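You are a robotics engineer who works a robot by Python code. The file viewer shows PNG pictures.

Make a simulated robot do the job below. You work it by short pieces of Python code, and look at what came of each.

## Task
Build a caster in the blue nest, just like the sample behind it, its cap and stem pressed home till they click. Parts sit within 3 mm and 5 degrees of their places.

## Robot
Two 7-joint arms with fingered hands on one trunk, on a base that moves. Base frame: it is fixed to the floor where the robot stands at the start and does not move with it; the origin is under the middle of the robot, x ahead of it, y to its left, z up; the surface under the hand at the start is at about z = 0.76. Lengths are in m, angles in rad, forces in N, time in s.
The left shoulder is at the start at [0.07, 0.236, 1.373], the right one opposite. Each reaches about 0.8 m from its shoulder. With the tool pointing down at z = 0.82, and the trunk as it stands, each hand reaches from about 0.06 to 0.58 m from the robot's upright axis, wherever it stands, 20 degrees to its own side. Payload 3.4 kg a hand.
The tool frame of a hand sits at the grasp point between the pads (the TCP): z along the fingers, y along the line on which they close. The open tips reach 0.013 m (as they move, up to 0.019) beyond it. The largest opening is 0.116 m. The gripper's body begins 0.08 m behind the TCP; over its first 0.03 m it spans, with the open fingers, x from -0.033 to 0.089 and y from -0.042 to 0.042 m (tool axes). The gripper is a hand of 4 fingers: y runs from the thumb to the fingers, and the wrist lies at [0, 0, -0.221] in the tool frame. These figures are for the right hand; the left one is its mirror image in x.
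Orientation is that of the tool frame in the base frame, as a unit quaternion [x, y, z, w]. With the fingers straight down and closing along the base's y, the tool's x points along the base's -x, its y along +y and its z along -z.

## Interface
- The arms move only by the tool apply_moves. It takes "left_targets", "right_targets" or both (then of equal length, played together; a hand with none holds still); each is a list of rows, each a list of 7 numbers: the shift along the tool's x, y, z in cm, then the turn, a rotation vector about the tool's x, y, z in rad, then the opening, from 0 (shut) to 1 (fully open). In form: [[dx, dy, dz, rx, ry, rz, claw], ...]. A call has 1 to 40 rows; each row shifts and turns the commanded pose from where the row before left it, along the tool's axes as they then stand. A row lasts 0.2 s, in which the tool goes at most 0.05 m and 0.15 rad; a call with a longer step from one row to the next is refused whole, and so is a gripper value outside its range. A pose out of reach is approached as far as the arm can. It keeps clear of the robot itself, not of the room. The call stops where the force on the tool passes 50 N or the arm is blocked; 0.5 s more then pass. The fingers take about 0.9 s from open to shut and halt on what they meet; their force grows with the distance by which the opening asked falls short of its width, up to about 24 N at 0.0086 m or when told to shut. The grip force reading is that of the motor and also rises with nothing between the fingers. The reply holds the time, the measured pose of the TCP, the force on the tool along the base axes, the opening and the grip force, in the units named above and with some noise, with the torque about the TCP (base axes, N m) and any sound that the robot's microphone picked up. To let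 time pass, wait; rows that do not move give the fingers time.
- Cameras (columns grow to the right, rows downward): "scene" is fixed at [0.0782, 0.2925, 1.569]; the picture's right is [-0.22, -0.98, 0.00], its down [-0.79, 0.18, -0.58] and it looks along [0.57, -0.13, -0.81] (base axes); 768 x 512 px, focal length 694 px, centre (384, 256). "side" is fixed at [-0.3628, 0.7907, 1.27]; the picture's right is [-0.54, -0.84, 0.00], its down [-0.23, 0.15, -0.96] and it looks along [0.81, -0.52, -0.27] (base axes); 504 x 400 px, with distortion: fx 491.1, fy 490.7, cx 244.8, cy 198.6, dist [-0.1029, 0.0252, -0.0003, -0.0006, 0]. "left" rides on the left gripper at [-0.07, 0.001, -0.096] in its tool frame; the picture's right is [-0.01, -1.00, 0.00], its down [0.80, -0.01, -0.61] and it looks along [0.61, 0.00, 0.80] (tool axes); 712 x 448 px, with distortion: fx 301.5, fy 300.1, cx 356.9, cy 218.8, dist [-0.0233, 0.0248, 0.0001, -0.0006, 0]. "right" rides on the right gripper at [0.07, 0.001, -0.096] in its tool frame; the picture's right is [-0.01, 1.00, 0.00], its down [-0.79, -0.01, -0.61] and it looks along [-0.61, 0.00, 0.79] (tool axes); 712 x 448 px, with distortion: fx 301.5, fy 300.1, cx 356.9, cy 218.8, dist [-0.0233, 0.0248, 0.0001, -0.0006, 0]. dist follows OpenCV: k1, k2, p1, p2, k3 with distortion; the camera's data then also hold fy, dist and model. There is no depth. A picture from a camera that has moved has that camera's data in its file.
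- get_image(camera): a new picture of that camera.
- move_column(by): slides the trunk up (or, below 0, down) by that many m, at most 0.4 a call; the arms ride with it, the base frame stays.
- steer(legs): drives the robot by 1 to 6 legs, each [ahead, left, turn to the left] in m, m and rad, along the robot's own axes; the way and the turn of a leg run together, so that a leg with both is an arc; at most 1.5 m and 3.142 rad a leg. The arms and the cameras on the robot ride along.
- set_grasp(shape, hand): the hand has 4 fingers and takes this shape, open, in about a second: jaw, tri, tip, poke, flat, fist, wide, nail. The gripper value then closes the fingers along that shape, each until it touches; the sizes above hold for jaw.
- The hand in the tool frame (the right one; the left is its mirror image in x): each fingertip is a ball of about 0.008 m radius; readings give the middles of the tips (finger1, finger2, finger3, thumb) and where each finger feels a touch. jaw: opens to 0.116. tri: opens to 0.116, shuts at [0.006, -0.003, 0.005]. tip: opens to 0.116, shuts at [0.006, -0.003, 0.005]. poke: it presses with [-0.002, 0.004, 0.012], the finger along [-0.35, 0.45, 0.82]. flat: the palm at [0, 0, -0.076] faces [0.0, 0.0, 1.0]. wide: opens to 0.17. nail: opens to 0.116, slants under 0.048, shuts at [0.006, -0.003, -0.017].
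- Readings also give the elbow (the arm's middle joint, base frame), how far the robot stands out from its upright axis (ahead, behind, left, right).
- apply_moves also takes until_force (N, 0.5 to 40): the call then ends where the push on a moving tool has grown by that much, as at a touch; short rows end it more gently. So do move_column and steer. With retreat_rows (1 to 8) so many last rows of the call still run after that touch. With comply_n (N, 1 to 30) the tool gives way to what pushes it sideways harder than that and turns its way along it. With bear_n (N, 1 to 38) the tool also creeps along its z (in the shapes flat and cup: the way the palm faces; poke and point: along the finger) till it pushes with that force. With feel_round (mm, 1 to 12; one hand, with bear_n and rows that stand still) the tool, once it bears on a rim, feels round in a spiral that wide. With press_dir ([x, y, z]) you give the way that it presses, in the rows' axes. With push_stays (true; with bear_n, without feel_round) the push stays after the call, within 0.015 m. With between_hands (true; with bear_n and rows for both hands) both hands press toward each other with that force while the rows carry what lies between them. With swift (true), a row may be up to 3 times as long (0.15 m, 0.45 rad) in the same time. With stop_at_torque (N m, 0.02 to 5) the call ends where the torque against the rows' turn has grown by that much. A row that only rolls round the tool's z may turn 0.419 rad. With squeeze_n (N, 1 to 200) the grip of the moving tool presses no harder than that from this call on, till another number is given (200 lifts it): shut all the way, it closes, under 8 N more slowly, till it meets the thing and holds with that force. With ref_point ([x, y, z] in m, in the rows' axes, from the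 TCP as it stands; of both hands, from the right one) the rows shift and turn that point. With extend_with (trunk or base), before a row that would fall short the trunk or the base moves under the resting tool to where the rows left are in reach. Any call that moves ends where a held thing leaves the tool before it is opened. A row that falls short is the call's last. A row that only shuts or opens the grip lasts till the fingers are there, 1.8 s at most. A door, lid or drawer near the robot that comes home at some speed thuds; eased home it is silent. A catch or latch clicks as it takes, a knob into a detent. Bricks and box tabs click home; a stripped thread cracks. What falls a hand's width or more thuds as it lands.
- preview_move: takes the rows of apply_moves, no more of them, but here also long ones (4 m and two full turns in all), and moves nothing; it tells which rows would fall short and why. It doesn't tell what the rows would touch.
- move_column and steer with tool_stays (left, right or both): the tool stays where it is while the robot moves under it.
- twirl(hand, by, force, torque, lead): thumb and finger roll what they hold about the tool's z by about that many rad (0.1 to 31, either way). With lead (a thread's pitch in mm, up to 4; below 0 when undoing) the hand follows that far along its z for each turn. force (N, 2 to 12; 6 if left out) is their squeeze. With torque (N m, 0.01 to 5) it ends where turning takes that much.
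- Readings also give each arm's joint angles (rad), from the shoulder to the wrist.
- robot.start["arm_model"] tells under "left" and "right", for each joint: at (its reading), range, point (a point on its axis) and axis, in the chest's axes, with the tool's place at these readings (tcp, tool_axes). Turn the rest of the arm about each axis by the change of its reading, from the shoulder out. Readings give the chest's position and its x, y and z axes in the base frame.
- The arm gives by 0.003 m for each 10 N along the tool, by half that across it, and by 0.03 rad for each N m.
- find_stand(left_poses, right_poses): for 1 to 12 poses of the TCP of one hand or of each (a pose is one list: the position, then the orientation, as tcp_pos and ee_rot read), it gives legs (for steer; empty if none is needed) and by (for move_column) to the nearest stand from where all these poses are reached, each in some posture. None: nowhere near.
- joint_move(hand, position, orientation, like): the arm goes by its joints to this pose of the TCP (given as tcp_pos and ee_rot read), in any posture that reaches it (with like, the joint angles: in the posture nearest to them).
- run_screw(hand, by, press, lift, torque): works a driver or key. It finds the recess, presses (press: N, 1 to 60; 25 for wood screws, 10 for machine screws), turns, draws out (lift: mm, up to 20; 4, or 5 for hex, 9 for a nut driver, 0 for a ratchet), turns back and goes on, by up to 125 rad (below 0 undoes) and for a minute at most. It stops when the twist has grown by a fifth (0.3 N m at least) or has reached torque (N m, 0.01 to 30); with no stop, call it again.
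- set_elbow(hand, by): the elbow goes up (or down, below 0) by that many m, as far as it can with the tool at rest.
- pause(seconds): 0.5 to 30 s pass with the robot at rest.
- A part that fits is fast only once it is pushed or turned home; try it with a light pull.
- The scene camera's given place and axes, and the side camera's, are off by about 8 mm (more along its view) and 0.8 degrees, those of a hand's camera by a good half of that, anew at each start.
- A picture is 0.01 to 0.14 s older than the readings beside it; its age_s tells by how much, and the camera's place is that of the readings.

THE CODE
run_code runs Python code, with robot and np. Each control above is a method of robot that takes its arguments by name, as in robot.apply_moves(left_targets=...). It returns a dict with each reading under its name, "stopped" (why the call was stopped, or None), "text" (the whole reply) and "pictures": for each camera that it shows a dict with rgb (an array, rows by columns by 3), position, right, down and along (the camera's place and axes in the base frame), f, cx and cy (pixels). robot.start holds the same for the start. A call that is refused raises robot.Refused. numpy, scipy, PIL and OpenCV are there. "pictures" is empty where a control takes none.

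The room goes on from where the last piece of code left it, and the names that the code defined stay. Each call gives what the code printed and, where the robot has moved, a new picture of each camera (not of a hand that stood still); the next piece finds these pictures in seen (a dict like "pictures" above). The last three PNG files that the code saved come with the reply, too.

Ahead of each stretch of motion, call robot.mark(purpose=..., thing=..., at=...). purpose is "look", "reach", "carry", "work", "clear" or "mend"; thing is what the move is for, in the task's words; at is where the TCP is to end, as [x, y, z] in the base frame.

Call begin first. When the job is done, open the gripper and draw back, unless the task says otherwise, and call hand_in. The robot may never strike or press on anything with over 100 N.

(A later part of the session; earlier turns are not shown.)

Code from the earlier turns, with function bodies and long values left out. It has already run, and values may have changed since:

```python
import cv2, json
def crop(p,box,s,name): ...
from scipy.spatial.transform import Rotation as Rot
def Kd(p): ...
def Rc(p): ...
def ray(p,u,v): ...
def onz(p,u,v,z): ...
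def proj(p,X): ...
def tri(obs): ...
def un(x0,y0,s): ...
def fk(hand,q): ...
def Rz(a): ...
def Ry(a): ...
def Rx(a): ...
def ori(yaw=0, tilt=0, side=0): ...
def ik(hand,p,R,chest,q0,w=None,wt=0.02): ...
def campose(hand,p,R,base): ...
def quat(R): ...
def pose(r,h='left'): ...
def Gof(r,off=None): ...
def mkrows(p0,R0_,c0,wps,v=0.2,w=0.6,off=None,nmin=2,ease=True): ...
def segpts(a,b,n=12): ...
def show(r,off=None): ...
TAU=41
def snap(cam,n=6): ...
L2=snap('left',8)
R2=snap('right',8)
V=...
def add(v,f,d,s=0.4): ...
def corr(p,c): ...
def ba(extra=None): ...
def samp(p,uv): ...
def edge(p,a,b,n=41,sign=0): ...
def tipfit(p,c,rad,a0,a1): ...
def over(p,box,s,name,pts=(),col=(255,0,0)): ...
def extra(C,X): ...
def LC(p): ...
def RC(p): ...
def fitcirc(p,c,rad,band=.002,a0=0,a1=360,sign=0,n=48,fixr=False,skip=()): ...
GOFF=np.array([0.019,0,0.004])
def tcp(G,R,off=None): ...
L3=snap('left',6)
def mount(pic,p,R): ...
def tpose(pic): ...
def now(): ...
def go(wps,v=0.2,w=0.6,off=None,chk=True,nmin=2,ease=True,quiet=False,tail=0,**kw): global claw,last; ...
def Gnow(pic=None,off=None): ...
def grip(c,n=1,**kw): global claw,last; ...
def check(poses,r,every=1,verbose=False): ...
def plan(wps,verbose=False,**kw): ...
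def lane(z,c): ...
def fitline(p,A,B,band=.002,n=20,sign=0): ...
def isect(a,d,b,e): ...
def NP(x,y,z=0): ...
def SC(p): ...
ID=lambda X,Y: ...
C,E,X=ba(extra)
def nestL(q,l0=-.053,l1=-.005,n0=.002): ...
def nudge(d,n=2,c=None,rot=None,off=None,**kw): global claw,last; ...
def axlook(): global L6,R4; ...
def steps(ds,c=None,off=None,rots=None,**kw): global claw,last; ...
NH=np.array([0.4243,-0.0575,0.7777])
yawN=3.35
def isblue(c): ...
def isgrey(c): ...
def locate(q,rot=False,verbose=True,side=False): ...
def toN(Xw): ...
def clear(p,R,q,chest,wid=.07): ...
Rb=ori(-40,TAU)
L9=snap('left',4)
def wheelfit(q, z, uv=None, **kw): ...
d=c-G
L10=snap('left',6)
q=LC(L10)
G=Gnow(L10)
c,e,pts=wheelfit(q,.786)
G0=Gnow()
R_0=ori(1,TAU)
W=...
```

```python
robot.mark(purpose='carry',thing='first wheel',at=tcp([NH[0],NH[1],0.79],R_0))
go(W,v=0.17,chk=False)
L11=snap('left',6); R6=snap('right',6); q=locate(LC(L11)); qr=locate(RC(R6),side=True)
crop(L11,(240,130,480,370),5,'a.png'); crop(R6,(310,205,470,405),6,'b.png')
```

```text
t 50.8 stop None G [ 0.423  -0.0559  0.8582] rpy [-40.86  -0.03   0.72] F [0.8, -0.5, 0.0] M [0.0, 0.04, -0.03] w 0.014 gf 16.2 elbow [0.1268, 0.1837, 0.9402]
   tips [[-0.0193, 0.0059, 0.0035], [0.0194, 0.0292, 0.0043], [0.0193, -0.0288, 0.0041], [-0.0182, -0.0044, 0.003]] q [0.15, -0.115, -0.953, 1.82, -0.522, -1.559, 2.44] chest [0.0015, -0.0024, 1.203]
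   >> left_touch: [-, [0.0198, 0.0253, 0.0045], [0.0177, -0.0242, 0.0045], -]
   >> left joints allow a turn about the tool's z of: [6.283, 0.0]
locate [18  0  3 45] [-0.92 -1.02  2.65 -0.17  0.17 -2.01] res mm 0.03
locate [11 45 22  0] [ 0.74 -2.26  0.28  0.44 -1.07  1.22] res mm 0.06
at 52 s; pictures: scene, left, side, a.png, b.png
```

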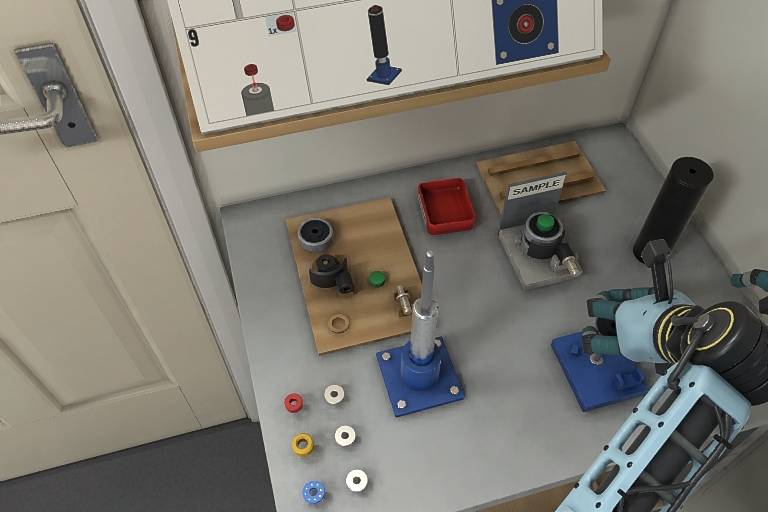

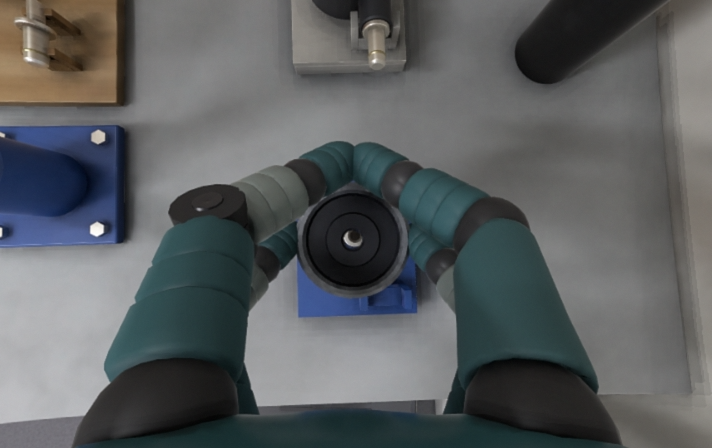

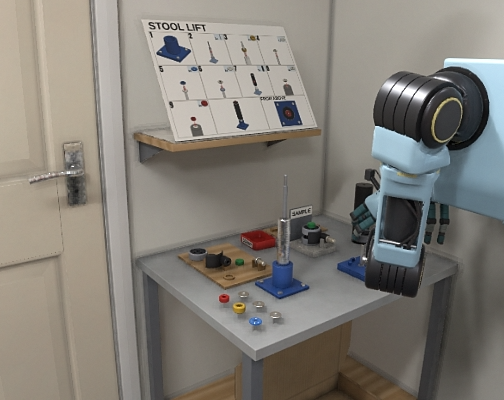

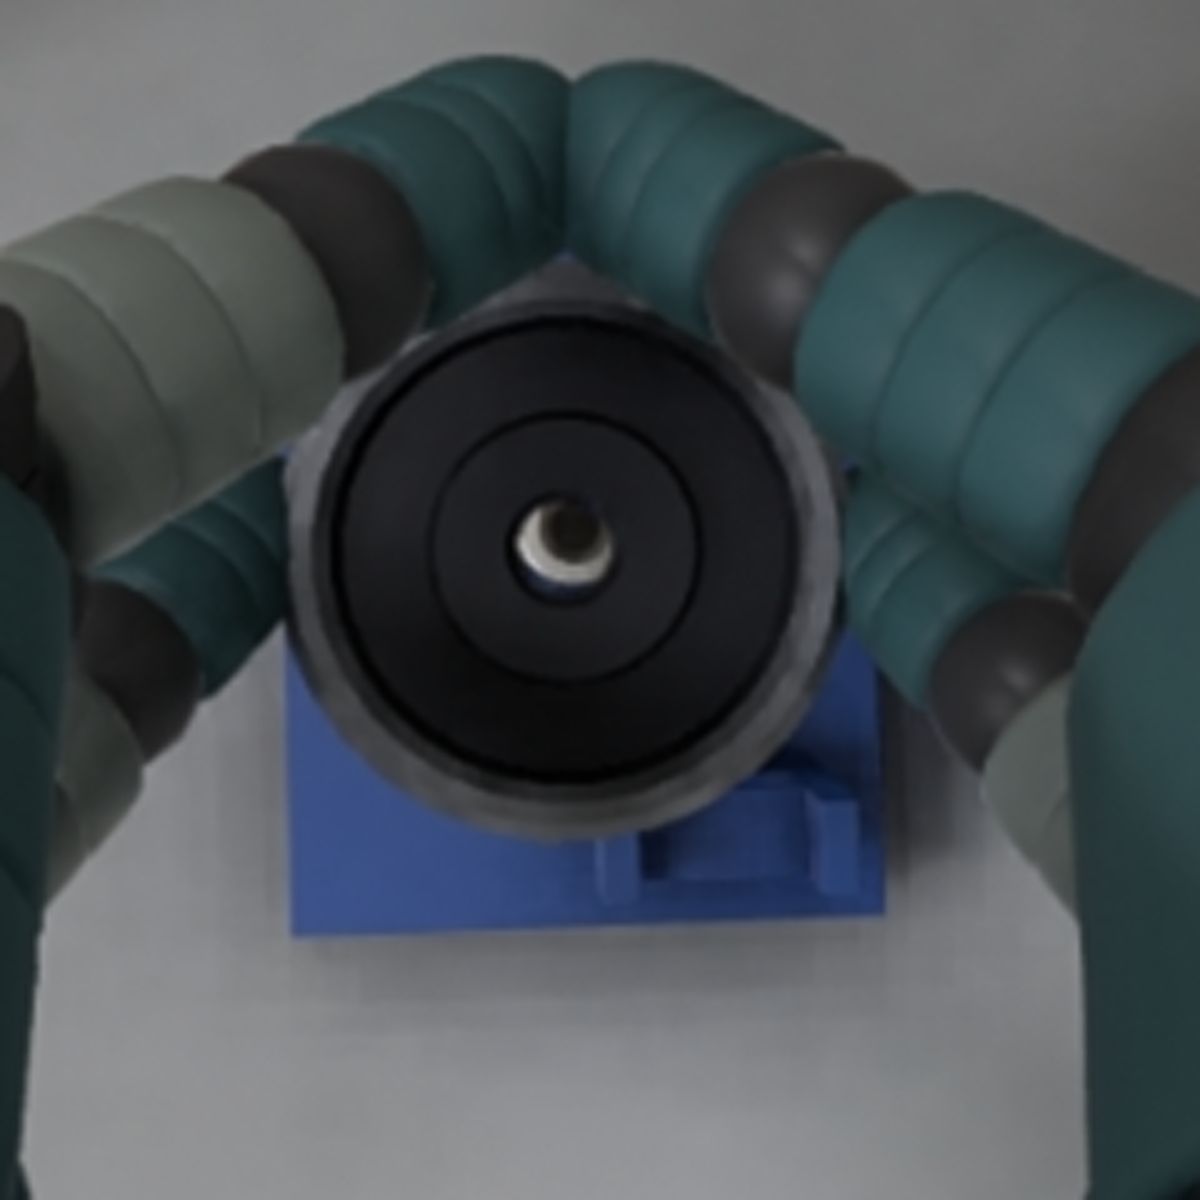

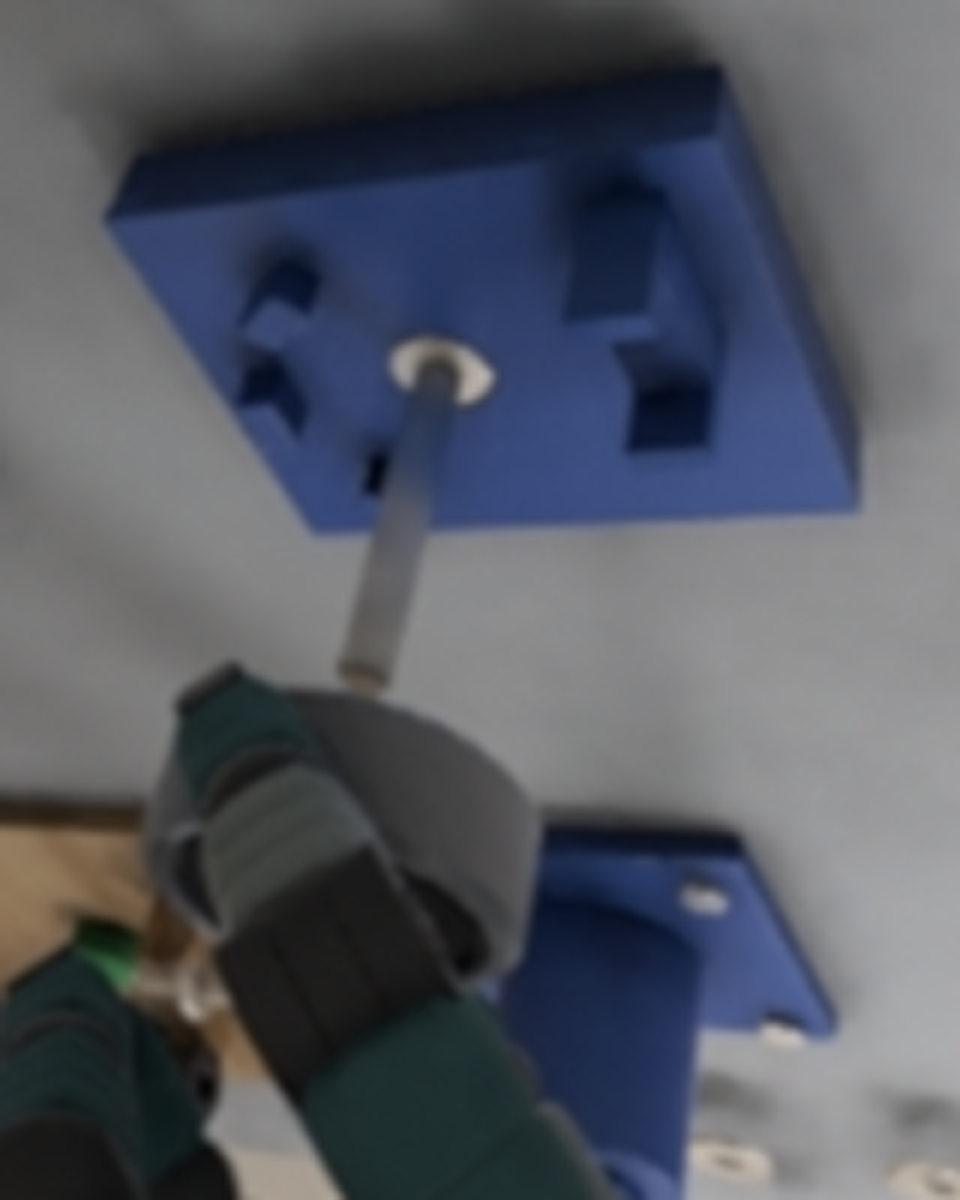

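```python
def lp(q):
    """tool pose from a corrected, located left picture"""
    R=Rc(q); Rraw=Rot.from_rotvec(C['left'][3:]).as_matrix()@R
    return tpose(dict(position=np.array(q['position'])-Rraw.T@C['left'][:3],right=Rraw[0],down=Rraw[1],along=Rraw[2]))
def wheelheld(q):
    p,R=lp(q); G=p+R@GOFF
    c=G+[0,0,.0065]
    sk=[(yaw_-62,yaw_+62) for yaw_ in [np.degrees(np.arctan2(R[1,2],R[0,2]))]]
    c1,r1,e1,p1=fitcirc(q,c,.0113,band=.0012,sign=1)
    c2,r2,e2,p2=fitcirc(q,c1,.0213,band=.0012,sign=1,skip=sk)
    return G,c1,r1,c2,r2,p1+p2
G,c1,r1,c2,r2,pts=wheelheld(q); print('G',toN(G),'boss',toN(c1),r1,'rim',toN(c2),r2)
f5=un(240,130,5)
print('tip',toN(onz(q,*f5(575,530),NH[2]+.055)))
ct,rt_,e,p3=fitcirc(q,onz(q,*f5(575,530),NH[2]+.055),.0027,band=.001,sign=1,a0=60,a1=260); print(toN(ct),rt_)
print('nadir px',proj(q,[q['position']-[0,0,1]]),'hole px',proj(q,[c1]))
# wheel outline in the right view
for z in (-.0125,):
    cb,rb,e,p4=fitcirc(qr,[c1[0],c1[1],G[2]+z],.025,band=.003,a0=185,a1=265,fixr=True); print('bottom rim',toN(cb),e)
over(L11,(310,195,400,285),10,'a.png',pts+p3)
th=np.radians(np.arange(0,360,6)); ring=lambda c,r:[c+r*np.array([np.cos(a),np.sin(a),0]) for a in th]
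over(R6,(320,290,420,390),9,'b.png',list(proj(qr,ring(np.r_[c1[:2],G[2]-.0125],.025)))+list(proj(qr,ring(np.r_[c1[:2],G[2]+.0052],.025))))
```

```text
G [-1.21  0.56 81.6 ] boss [-1.97  1.31 88.1 ] 0.011902094282196232 rim [-1.99  1.35 88.1 ] 0.02142824412883568
tip [-0.34  0.27 55.  ]
[-0.42  0.46 55.  ] 0.0034480267347754227
nadir px [[353.8426 236.7374]] hole px [[352.4746 239.2369]]
bottom rim [ 0.89  3.32 69.1 ] 0.0916237376461841
at 52 s; pictures: a.png, b.png
```

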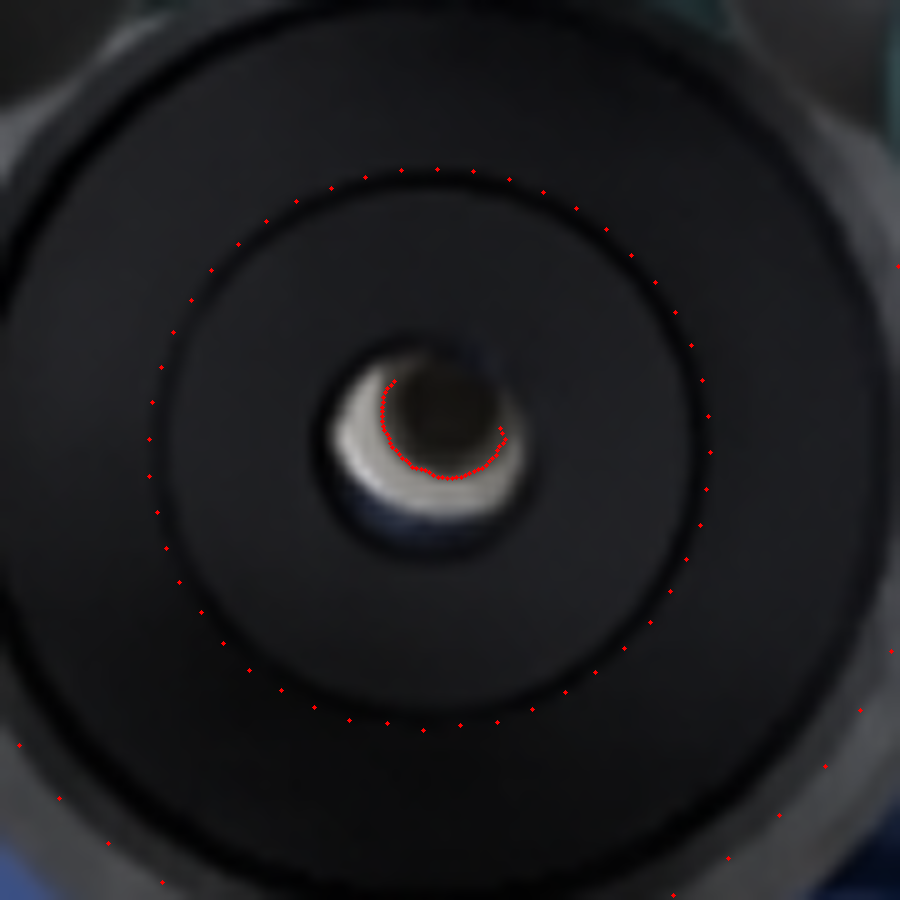

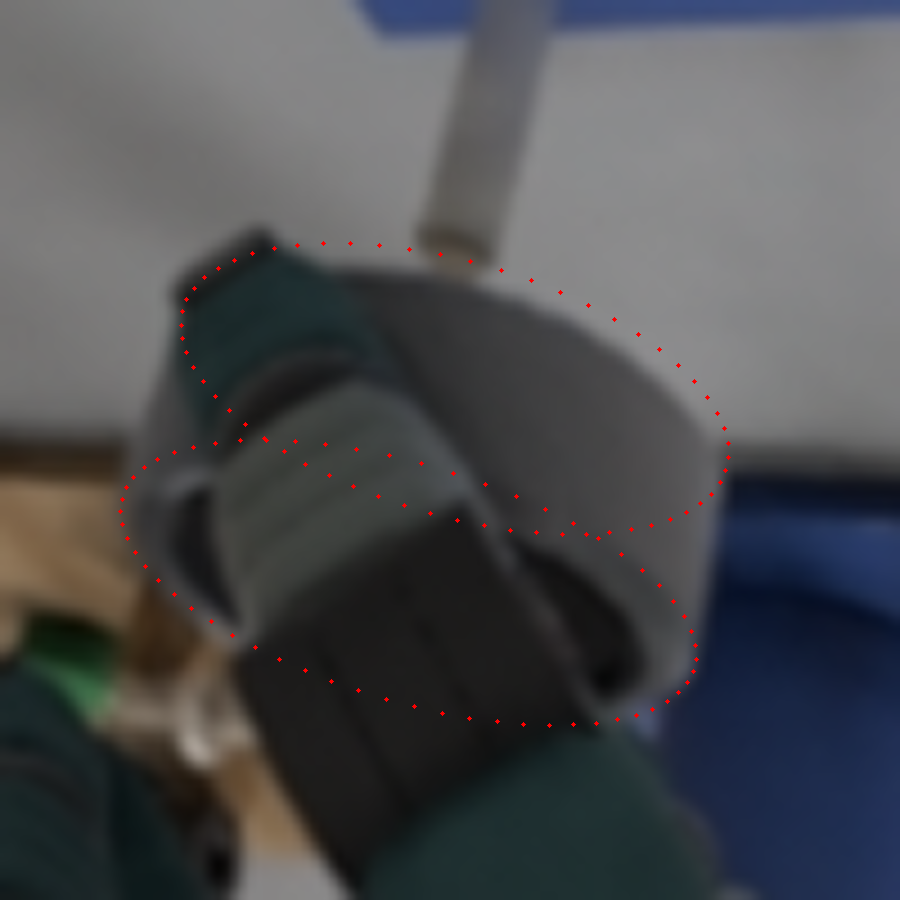

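```python
def N2W(d): return Rz(yawN)@np.array(d)/1000
def wlook(zt=.055,rt=.0034):
    global Lw,Rw
    Lw=snap('left',5); Rw=snap('right',4); q=locate(LC(Lw)); 
    G,c1,r1,c2,r2,pts=wheelheld(q); print('G',toN(G),'boss',toN(c1),round(r1,4),'rim',toN(c2),round(r2,4))
    uv=proj(q,[NP(-.0003,.0004,zt),c1]); print('expected tip px',uv[0],'bore px',uv[1])
    im=dict(Lw); im['rgb']=(255*(Lw['rgb']/255.)**.6).astype(np.uint8)
    over(im,(325,210,385,270),14,'a.png',list(uv[1:])); crop(Rw,(310,215,470,385),5,'b.png')
    return q,c1
d=N2W([1.6,-.9,0])
steps([d*.5+[0,0,-.002],d*.5+[0,0,-.004],[0,0,-.003],[0,0,-.0015]])
q,c1=wlook()
```

```text
t 54.9 stop None G [ 0.4232 -0.058   0.8458] rpy [-40.96  -0.07   0.83] F [-0.8, -0.4, 0.1] M [0.01, 0.01, -0.02] w 0.014 gf 16.0 elbow [0.1261, 0.186, 0.9403]
   tips [[-0.0193, 0.0059, 0.0035], [0.0194, 0.0292, 0.0043], [0.0193, -0.0288, 0.0041], [-0.0182, -0.0044, 0.003]] q [0.143, -0.113, -0.955, 1.787, -0.527, -1.527, 2.457] chest [0.0016, -0.0025, 1.203]
   >> left_touch: [-, [0.0191, 0.0246, 0.0037], [0.0189, -0.024, 0.0046], -]
   >> left joints allow a turn about the tool's z of: [6.283, 0.0]
   asked [  1.65  -0.8  -10.5 ] true [  1.16  -1.96 -10.9 ] turn [-0.11  0.06 -0.04] now [ 0.4251 -0.0579  0.8458]
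locate [18  0  3 45] [-0.75 -1.3   2.55 -0.13  0.15 -1.06] res mm 0.05
G [-0.13 -1.68 70.53] boss [-0.9  -0.92 77.03] 0.0119 rim [-0.91 -0.89 77.03] 0.0214
expected tip px [349.9222 237.7155] bore px [352.4761 239.2539]
at 56 s; pictures: scene, left, side, a.png, b.png
```

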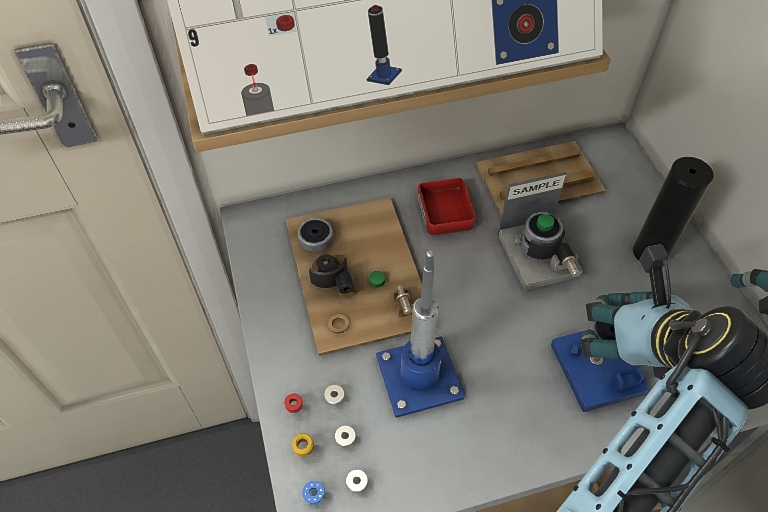

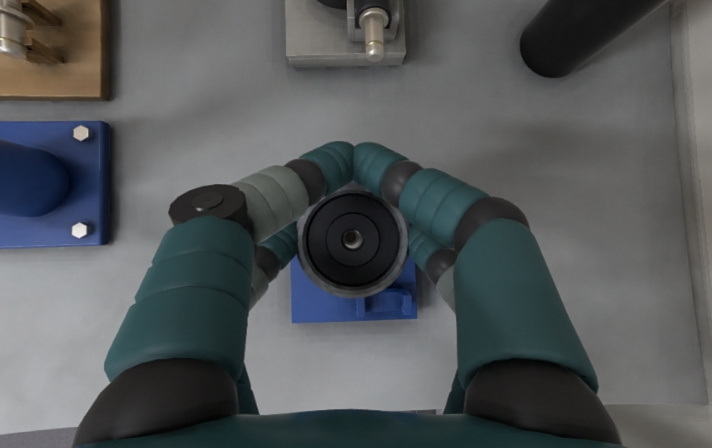

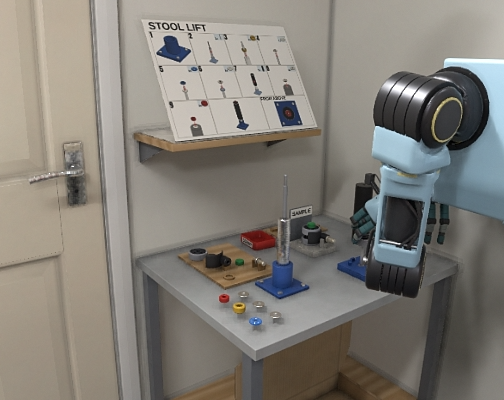

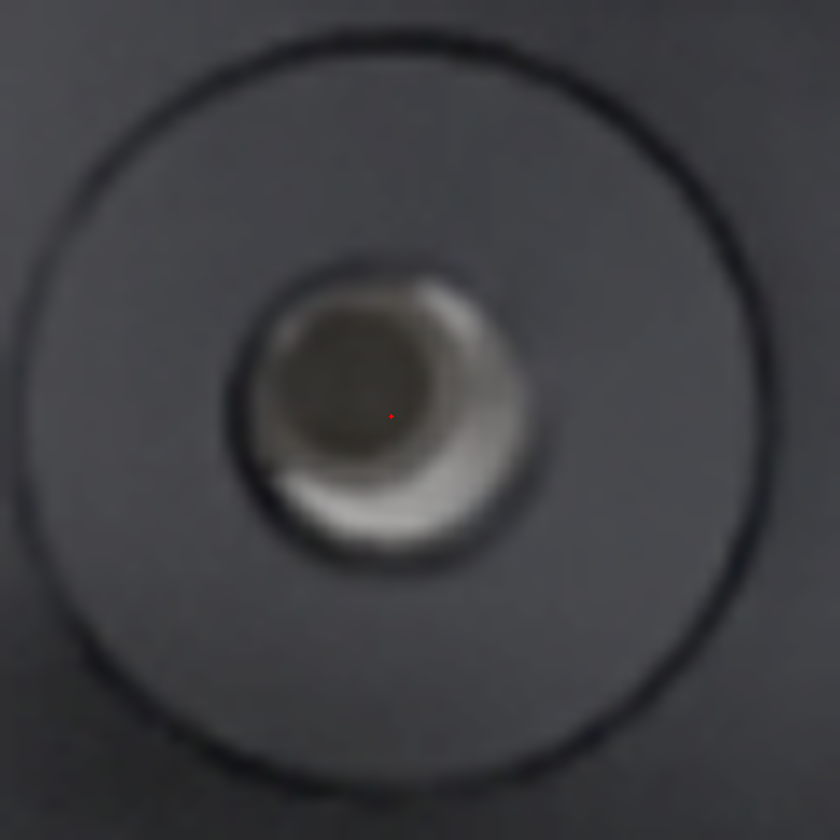

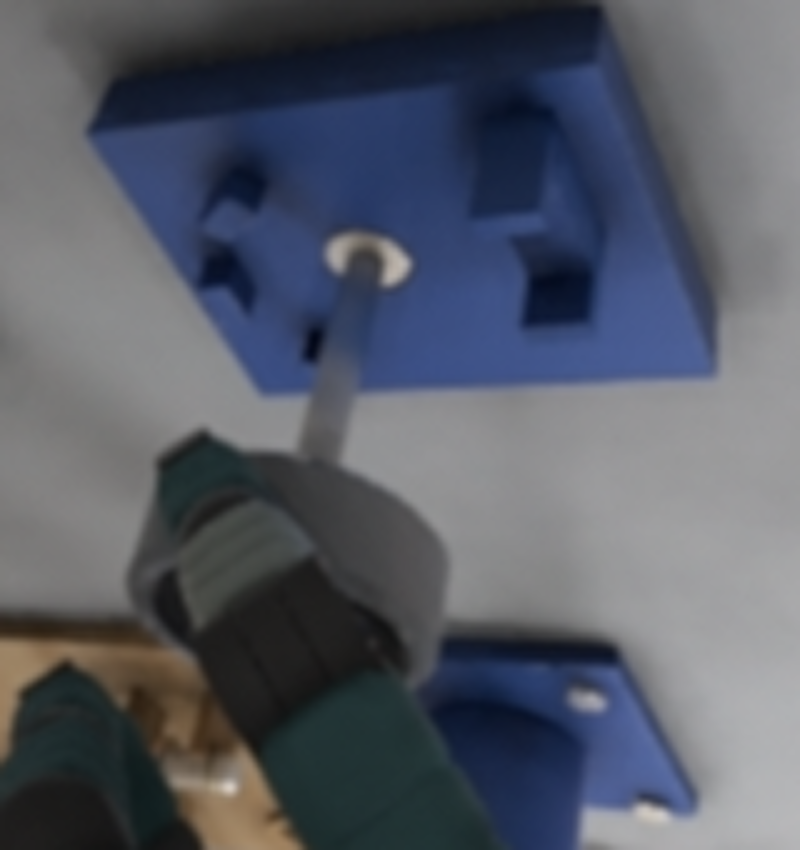

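```python
d=N2W([.6,1.0,0])
steps([d+[0,0,-.001],[0,0,-.002],[0,0,-.003],[0,0,-.004],[0,0,-.005],[0,0,-.005],[0,0,-.005],[0,0,-.005]],until_force=4)
q,c1=wlook()
```

```text
t 59.8 stop None G [ 0.4238 -0.0548  0.8142] rpy [-40.96   0.04   0.87] F [0.6, -0.2, -0.4] M [0.0, 0.0, 0.0] w 0.0141 gf 16.0 elbow [0.1201, 0.1885, 0.9414]
   tips [[-0.0193, 0.0059, 0.0035], [0.0194, 0.0292, 0.0043], [0.0193, -0.0288, 0.0041], [-0.0182, -0.0044, 0.003]] q [0.119, -0.089, -0.949, 1.724, -0.536, -1.44, 2.501] chest [0.0015, -0.0024, 1.203]
   >> left_touch: [-, [0.0189, 0.0251, 0.0046], [0.019, -0.0241, 0.0046], -]
   >> left joints allow a turn about the tool's z of: [6.283, -0.175]
   asked [  0.54   1.03 -30.  ] true [ -1.36   2.01 -31.3 ] turn [-0.04 -0.1   0.06] now [ 0.4237 -0.0558  0.8144]
locate [18  0  4 45] [ 1.14 -0.58  2.6  -0.06  0.02  0.94] res mm 0.05
G [ 0.61  1.12 39.1 ] boss [-0.17  1.89 45.6 ] 0.0119 rim [-0.17  1.9  45.6 ] 0.0214
expected tip px [356.2054 239.6644] bore px [352.4677 239.2633]
at 60 s; pictures: scene, left, side, a.png, b.png
```

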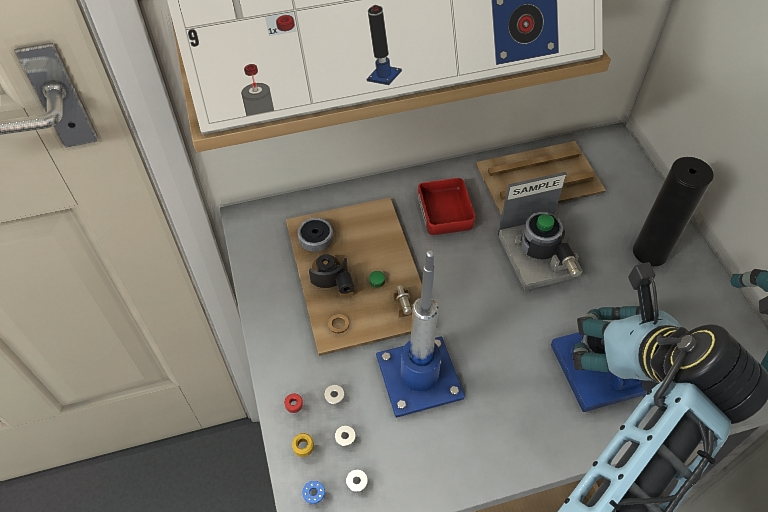

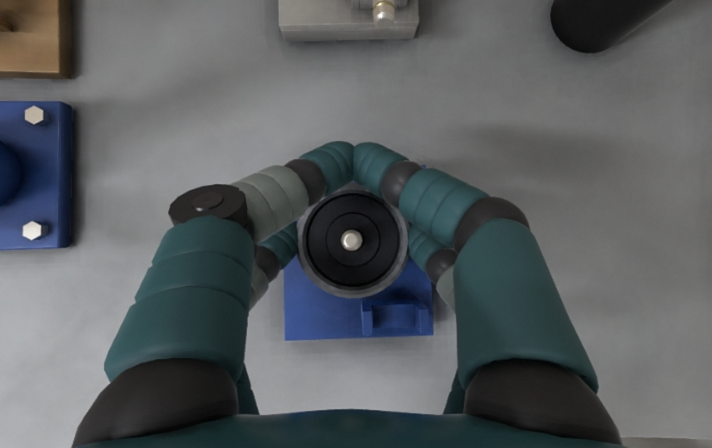

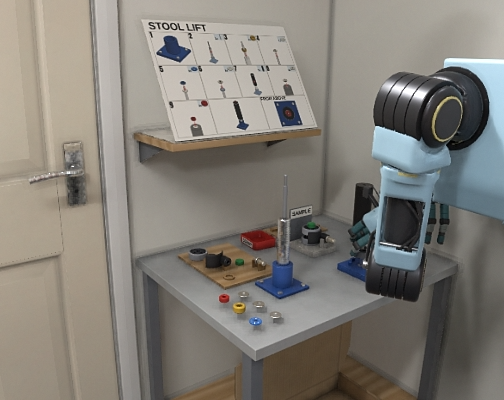

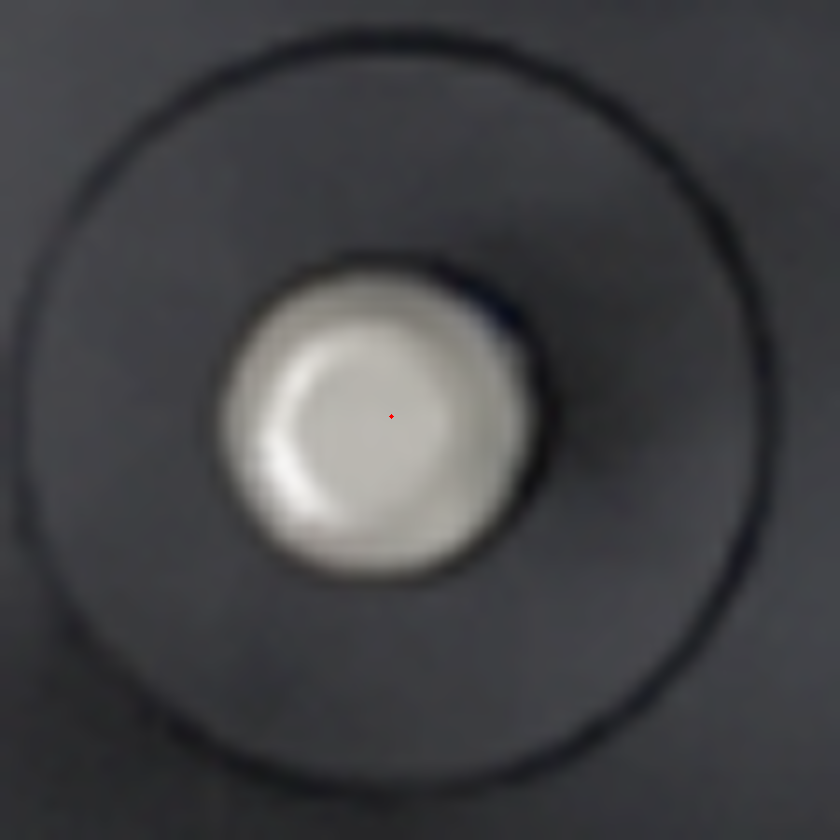

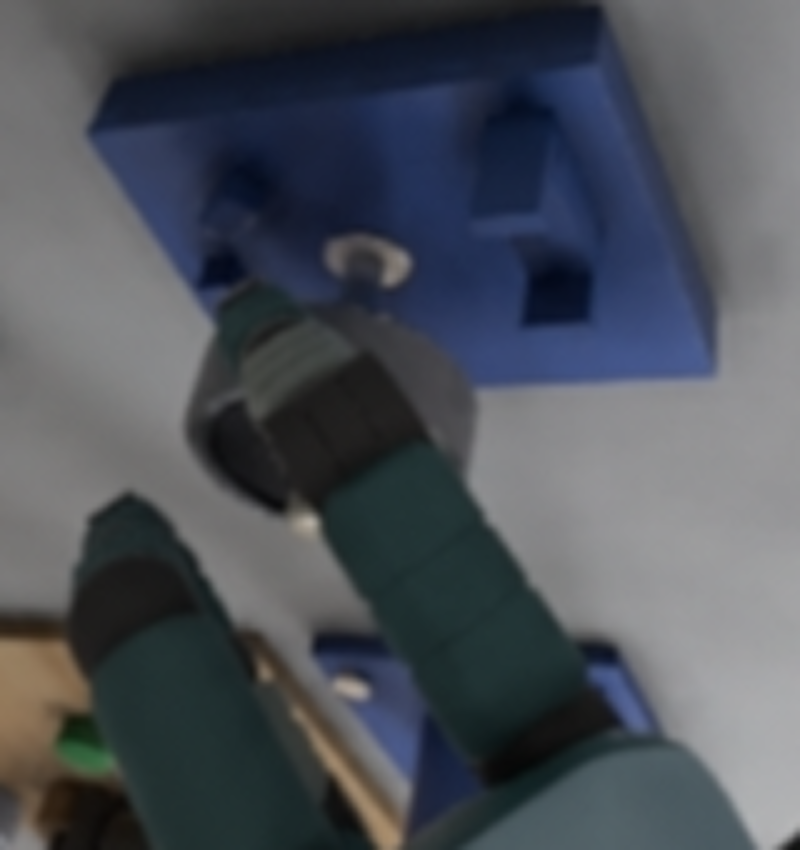

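```python
d=N2W([0,-1.1,0])
steps([d*.6+[0,0,-.004],d*.4+[0,0,-.005],[0,0,-.005],[0,0,-.004],[0,0,-.003],[0,0,-.002],[0,0,-.002],[0,0,-.0015],[0,0,-.0015],[0,0,-.0015]],until_force=3.5)
q,c1=wlook()
```

```text
t 65.5 stop stopped in row 10 (left hand): the force on the tool changed by as much as was asked; the commanded pose now lies on the row's line, as far along as the tool got G [ 0.4238 -0.0584  0.7869] rpy [-40.96   0.04   0.87] F [0.1, 0.6, 2.7] M [0.05, 0.04, -0.02] w 0.014 gf 16.3 elbow [0.1183, 0.1884, 0.9376]
   tips [[-0.0193, 0.0059, 0.0035], [0.0194, 0.0292, 0.0043], [0.0193, -0.0288, 0.0041], [-0.0182, -0.0044, 0.003]] q [0.119, -0.08, -0.962, 1.644, -0.539, -1.372, 2.557] chest [0.0013, -0.0022, 1.2027]
   >> left_touch: [-, [0.0188, 0.0258, 0.0037], [0.0182, -0.0242, 0.0032], -]
   >> left joints allow a turn about the tool's z of: [6.283, -0.175]
   >> stopped in row 10 (left hand): the force on the tool changed by as much as was asked; the commanded pose now lies on the row's line, as far along as the tool got
   asked [  0.06  -1.1  -29.5 ] true [  1.22  -3.12 -25.9 ] turn [-0.05  0.12  0.01] now [ 0.425  -0.0589  0.7884]
locate [16 13  8 45] [ 0.01 -0.15  1.47  0.47  0.14 -0.15] res mm 0.05
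G [ 0.57 -1.49 12.03] boss [-0.14 -0.58 18.53] 0.0119 rim [-0.14 -0.6  18.53] 0.0215
expected tip px [348.5381 240.9242] bore px [352.1481 239.1445]
at 66 s; pictures: scene, left, side, a.png, b.png
```

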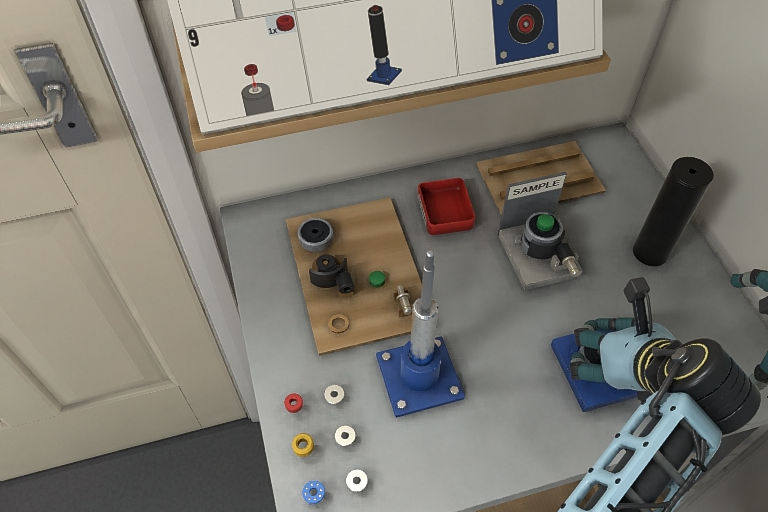

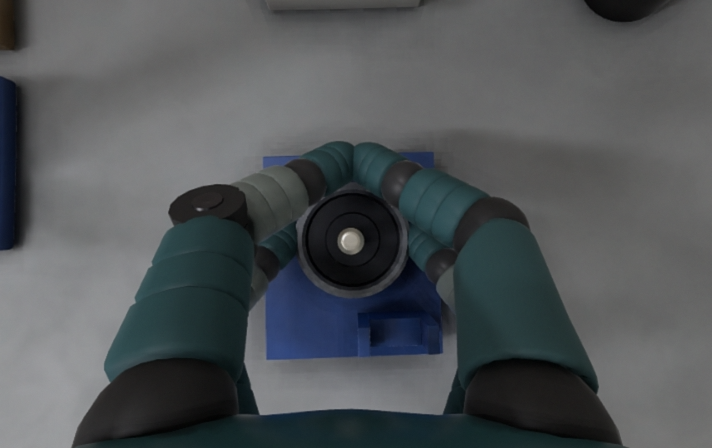

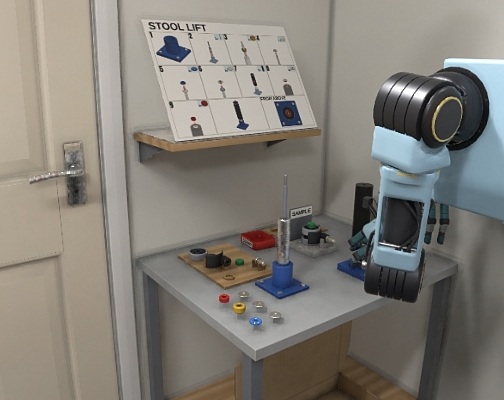

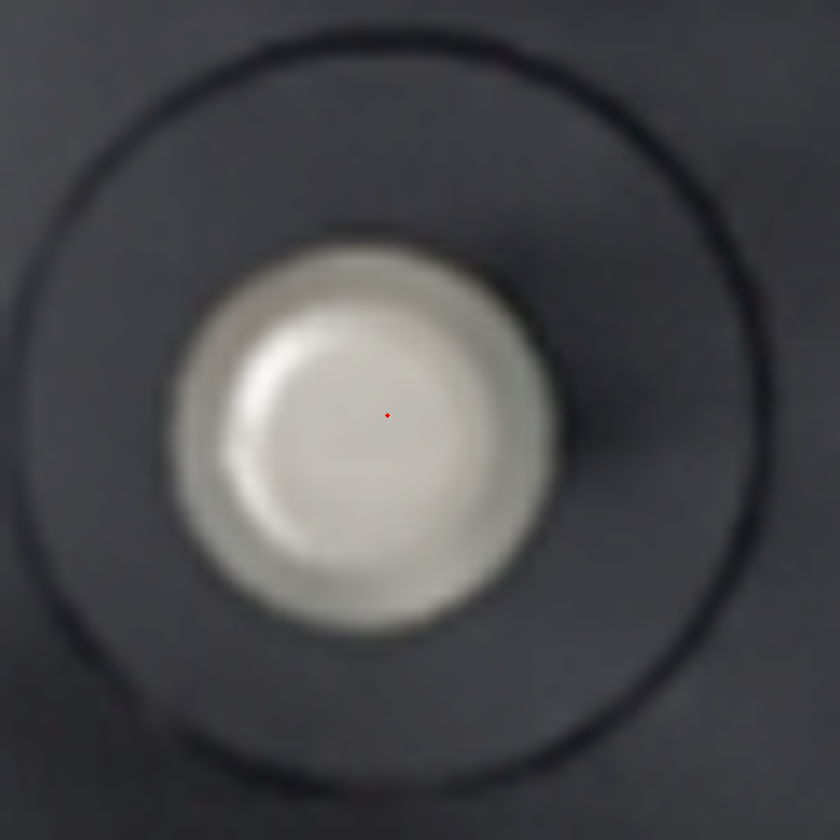

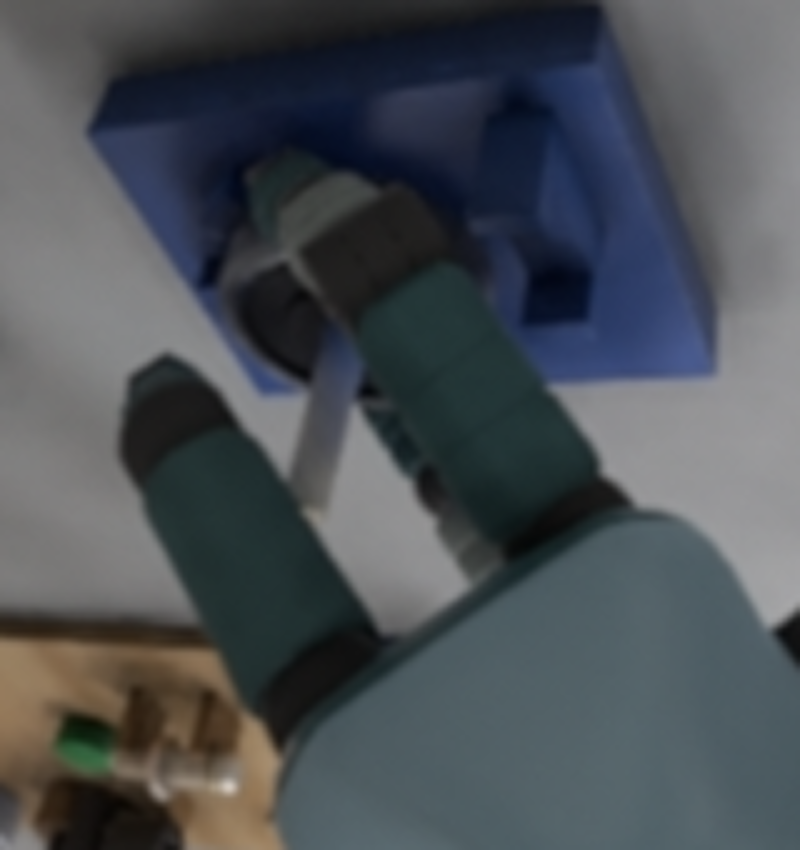

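```python
def gam(p,g=.65):
    im=dict(p); im['rgb']=(255*(p['rgb']/255.)**g).astype(np.uint8); return im
crop(gam(L3),(245,45,395,180),8,'a.png'); crop(gam(L2),(280,90,380,185),11,'b.png'); crop(gam(R2),(305,360,360,412),14,'c.png')
```

```text
at 66 s; pictures: a.png, b.png, c.png
```

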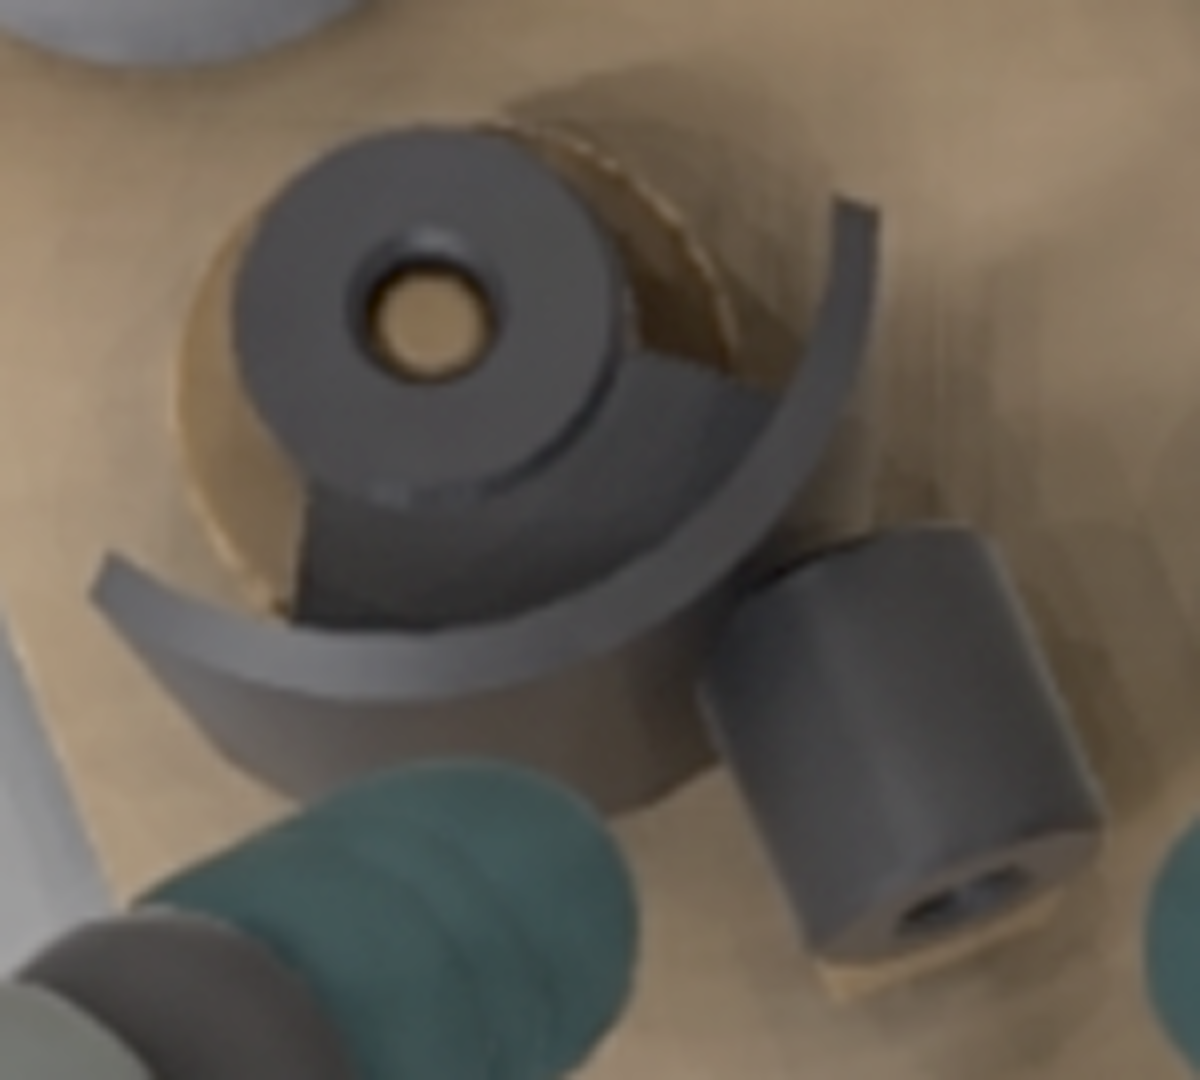

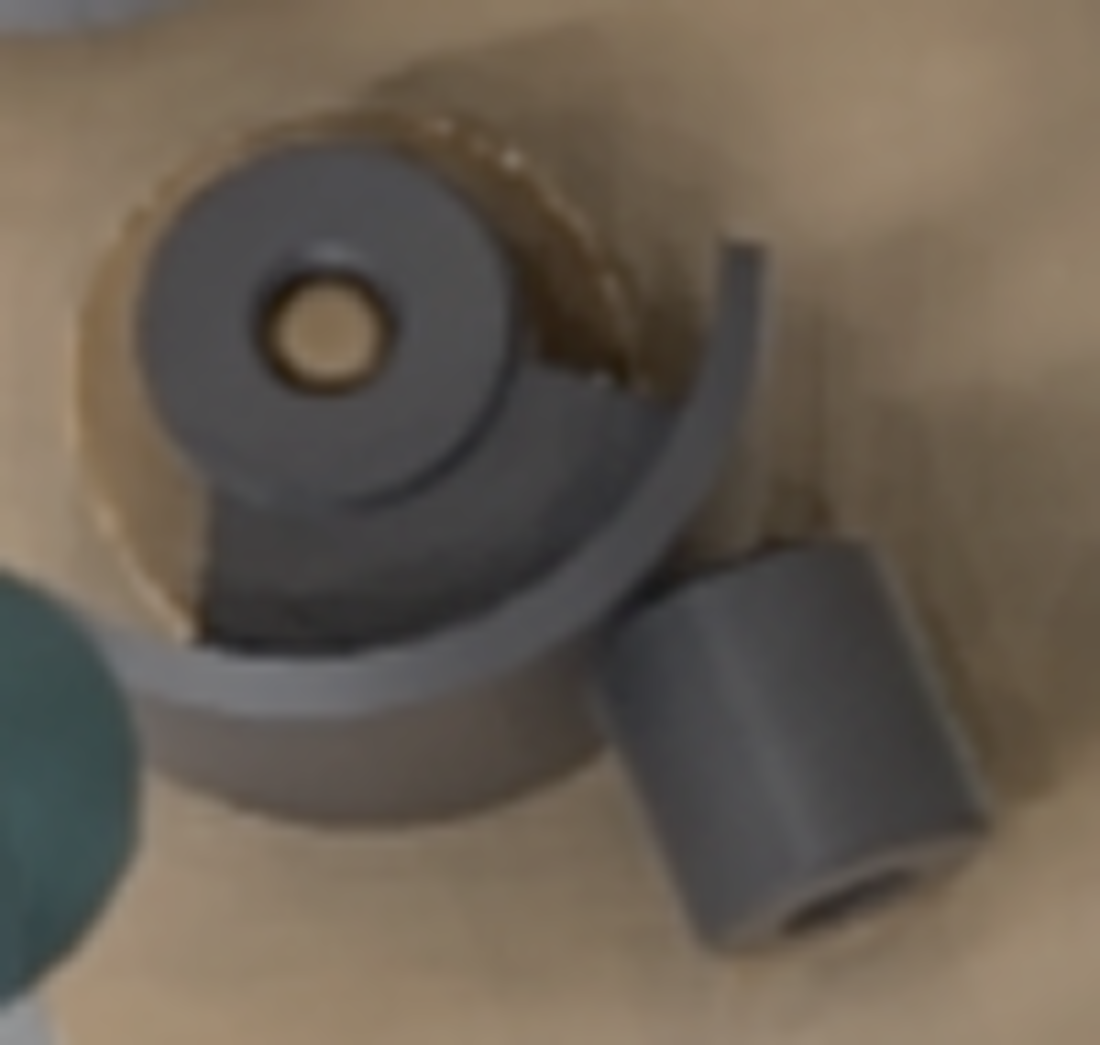

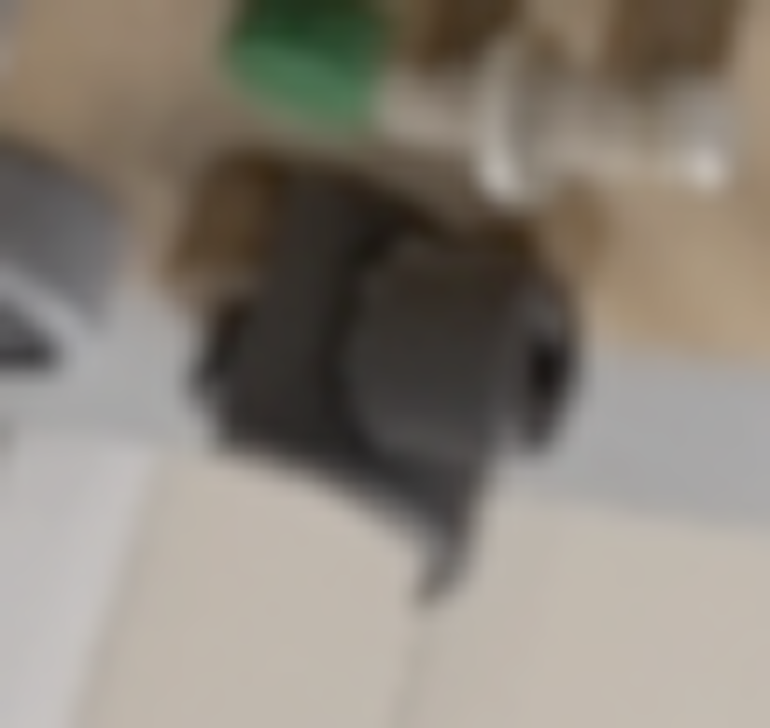

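```python
def VC(v): return corr(V[v][0],C[V[v][1]]+E.get(v,0))
a3=un(245,45,8);a2=un(280,90,11);ar=un(560,40,7);as_=un(295,240,9)
def T4(**k):
    m={'L3':a3,'L2':a2,'Rt':ar,'Sc':as_}; return tri([(VC(v),*m[v](*xy)) for v,xy in k.items()])
F={}
F['hub']=T4(L3=(428,310),L2=(326,320),Rt=(577,766),Sc=(277,195))
F['peg']=T4(L3=(433,325),L2=(329,331),Rt=(569,769),Sc=(274,203))
F['Rin']=T4(L3=(836,195),L2=(726,241),Sc=(446,165))
F['Rout']=T4(L3=(880,208),L2=(768,245),Sc=(468,168),Rt=(478,750))
F['Lin']=T4(L3=(111,550),Rt=(820,718),Sc=(140,253))
F['Lout']=T4(L3=(88,598),Rt=(830,702),Sc=(127,268))
F['sock']=T4(L3=(965,897),L2=(850,897),Rt=(597,507),Sc=(466,438))
HB=F['hub'][0]
for k,(x,e) in F.items(): 
    d=(x-HB)*1000; print(k,x,e,'rel',d.round(1),'r %.1f ang %.1f'%(np.hypot(*d[:2]),np.degrees(np.arctan2(d[1],d[0]))%360))
zs=F['sock'][0][2]; q3=VC('L3')
for nm,xy in dict(sl0=(700,690),sl1=(812,955),sr0=(990,540),sr1=(1103,820)).items(): print(nm,((onz(q3,*a3(*xy),zs)-HB)*1000).round(1))
for z in (HB[2]-.002,): print('web',[((onz(q3,*a3(*xy),z)-HB)*1000).round(1) for xy in [(308,488),(297,620),(625,348),(780,392)]])
for z in (.780,.783,.786): print('stand',z,fitcirc(q3,[HB[0],HB[1],z],.018,a0=60,a1=140,band=.003)[:3],fitcirc(q3,[HB[0],HB[1],z],.018,a0=-90,a1=-35,band=.003)[:3])
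for z in (.766,.769,.772): print('hood bottom',z,((onz(VC('L2'),*a2(380,828),z)-HB)*1000).round(1),((onz(VC('Sc'),*as_(280,428),z)-HB)*1000).round(1))
```

```text
hub [0.6338 0.2539 0.7949] [0.2, 0.5, 0.9, 0.5] rel [0. 0. 0.] r 0.0 ang 0.0
peg [0.6342 0.2542 0.793 ] [0.4, 0.2, 0.1, 0.2] rel [ 0.4  0.3 -1.9] r 0.5 ang 34.1
Rin [0.6257 0.2287 0.8072] [0.1, 0.2, 0.1] rel [ -8.1 -25.2  12.3] r 26.5 ang 252.1
Rout [0.6257 0.2257 0.8043] [0.3, 0.1, 0.6, 0.5] rel [ -8.1 -28.2   9.3] r 29.4 ang 254.0
Lin [0.6193 0.2762 0.8073] [0.4, 0.1, 0.3] rel [-14.5  22.2  12.4] r 26.6 ang 123.2
Lout [0.6178 0.2785 0.8054] [0.5, 0.6, 0.8] rel [-16.   24.6  10.5] r 29.3 ang 123.1
sock [0.587  0.2337 0.7911] [0.5, 0.3, 0.3, 0.5] rel [-46.8 -20.3  -3.8] r 51.0 ang 203.4
sl0 [-28.4  -8.3  -3.8]
sl1 [-47.6  -9.4  -3.8]
sr0 [-25.1 -29.8  -3.8]
sr1 [-45.4 -30.4  -3.8]
web [array([-7.8, 11.5, -2. ]), array([-16.,  15.,  -2.]), array([ -5.6, -11.2,  -2. ]), array([-11.8, -19.8,  -2. ])]
stand 0.78 (array([0.6363, 0.253 , 0.78  ]), np.float64(0.02066229494510252), 0.06596928450931461) (array([0.636 , 0.2542, 0.78  ]), np.float64(0.01945849740489293), 0.05974740949757883)
stand 0.783 (array([0.6348, 0.2533, 0.783 ]), np.float64(0.020051598209294468), 0.08280632201611299) (array([0.6345, 0.2542, 0.783 ]), np.float64(0.01912618516623251), 0.04363395413222414)
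stand 0.786 (array([0.6332, 0.2536, 0.786 ]), np.float64(0.019405347291592476), 0.07276948886578756) (array([0.6329, 0.2542, 0.786 ]), np.float64(0.018803652443671062), 0.045042817726323445)
hood bottom 0.766 [-25.4   9.1 -28.9] [-22.    5.1 -28.9]
hood bottom 0.769 [-26.2   9.  -25.9] [-24.    5.3 -25.9]
hood bottom 0.772 [-27.    8.9 -22.9] [-26.    5.4 -22.9]
at 66 s; pictures: none, as the robot has not moved
```

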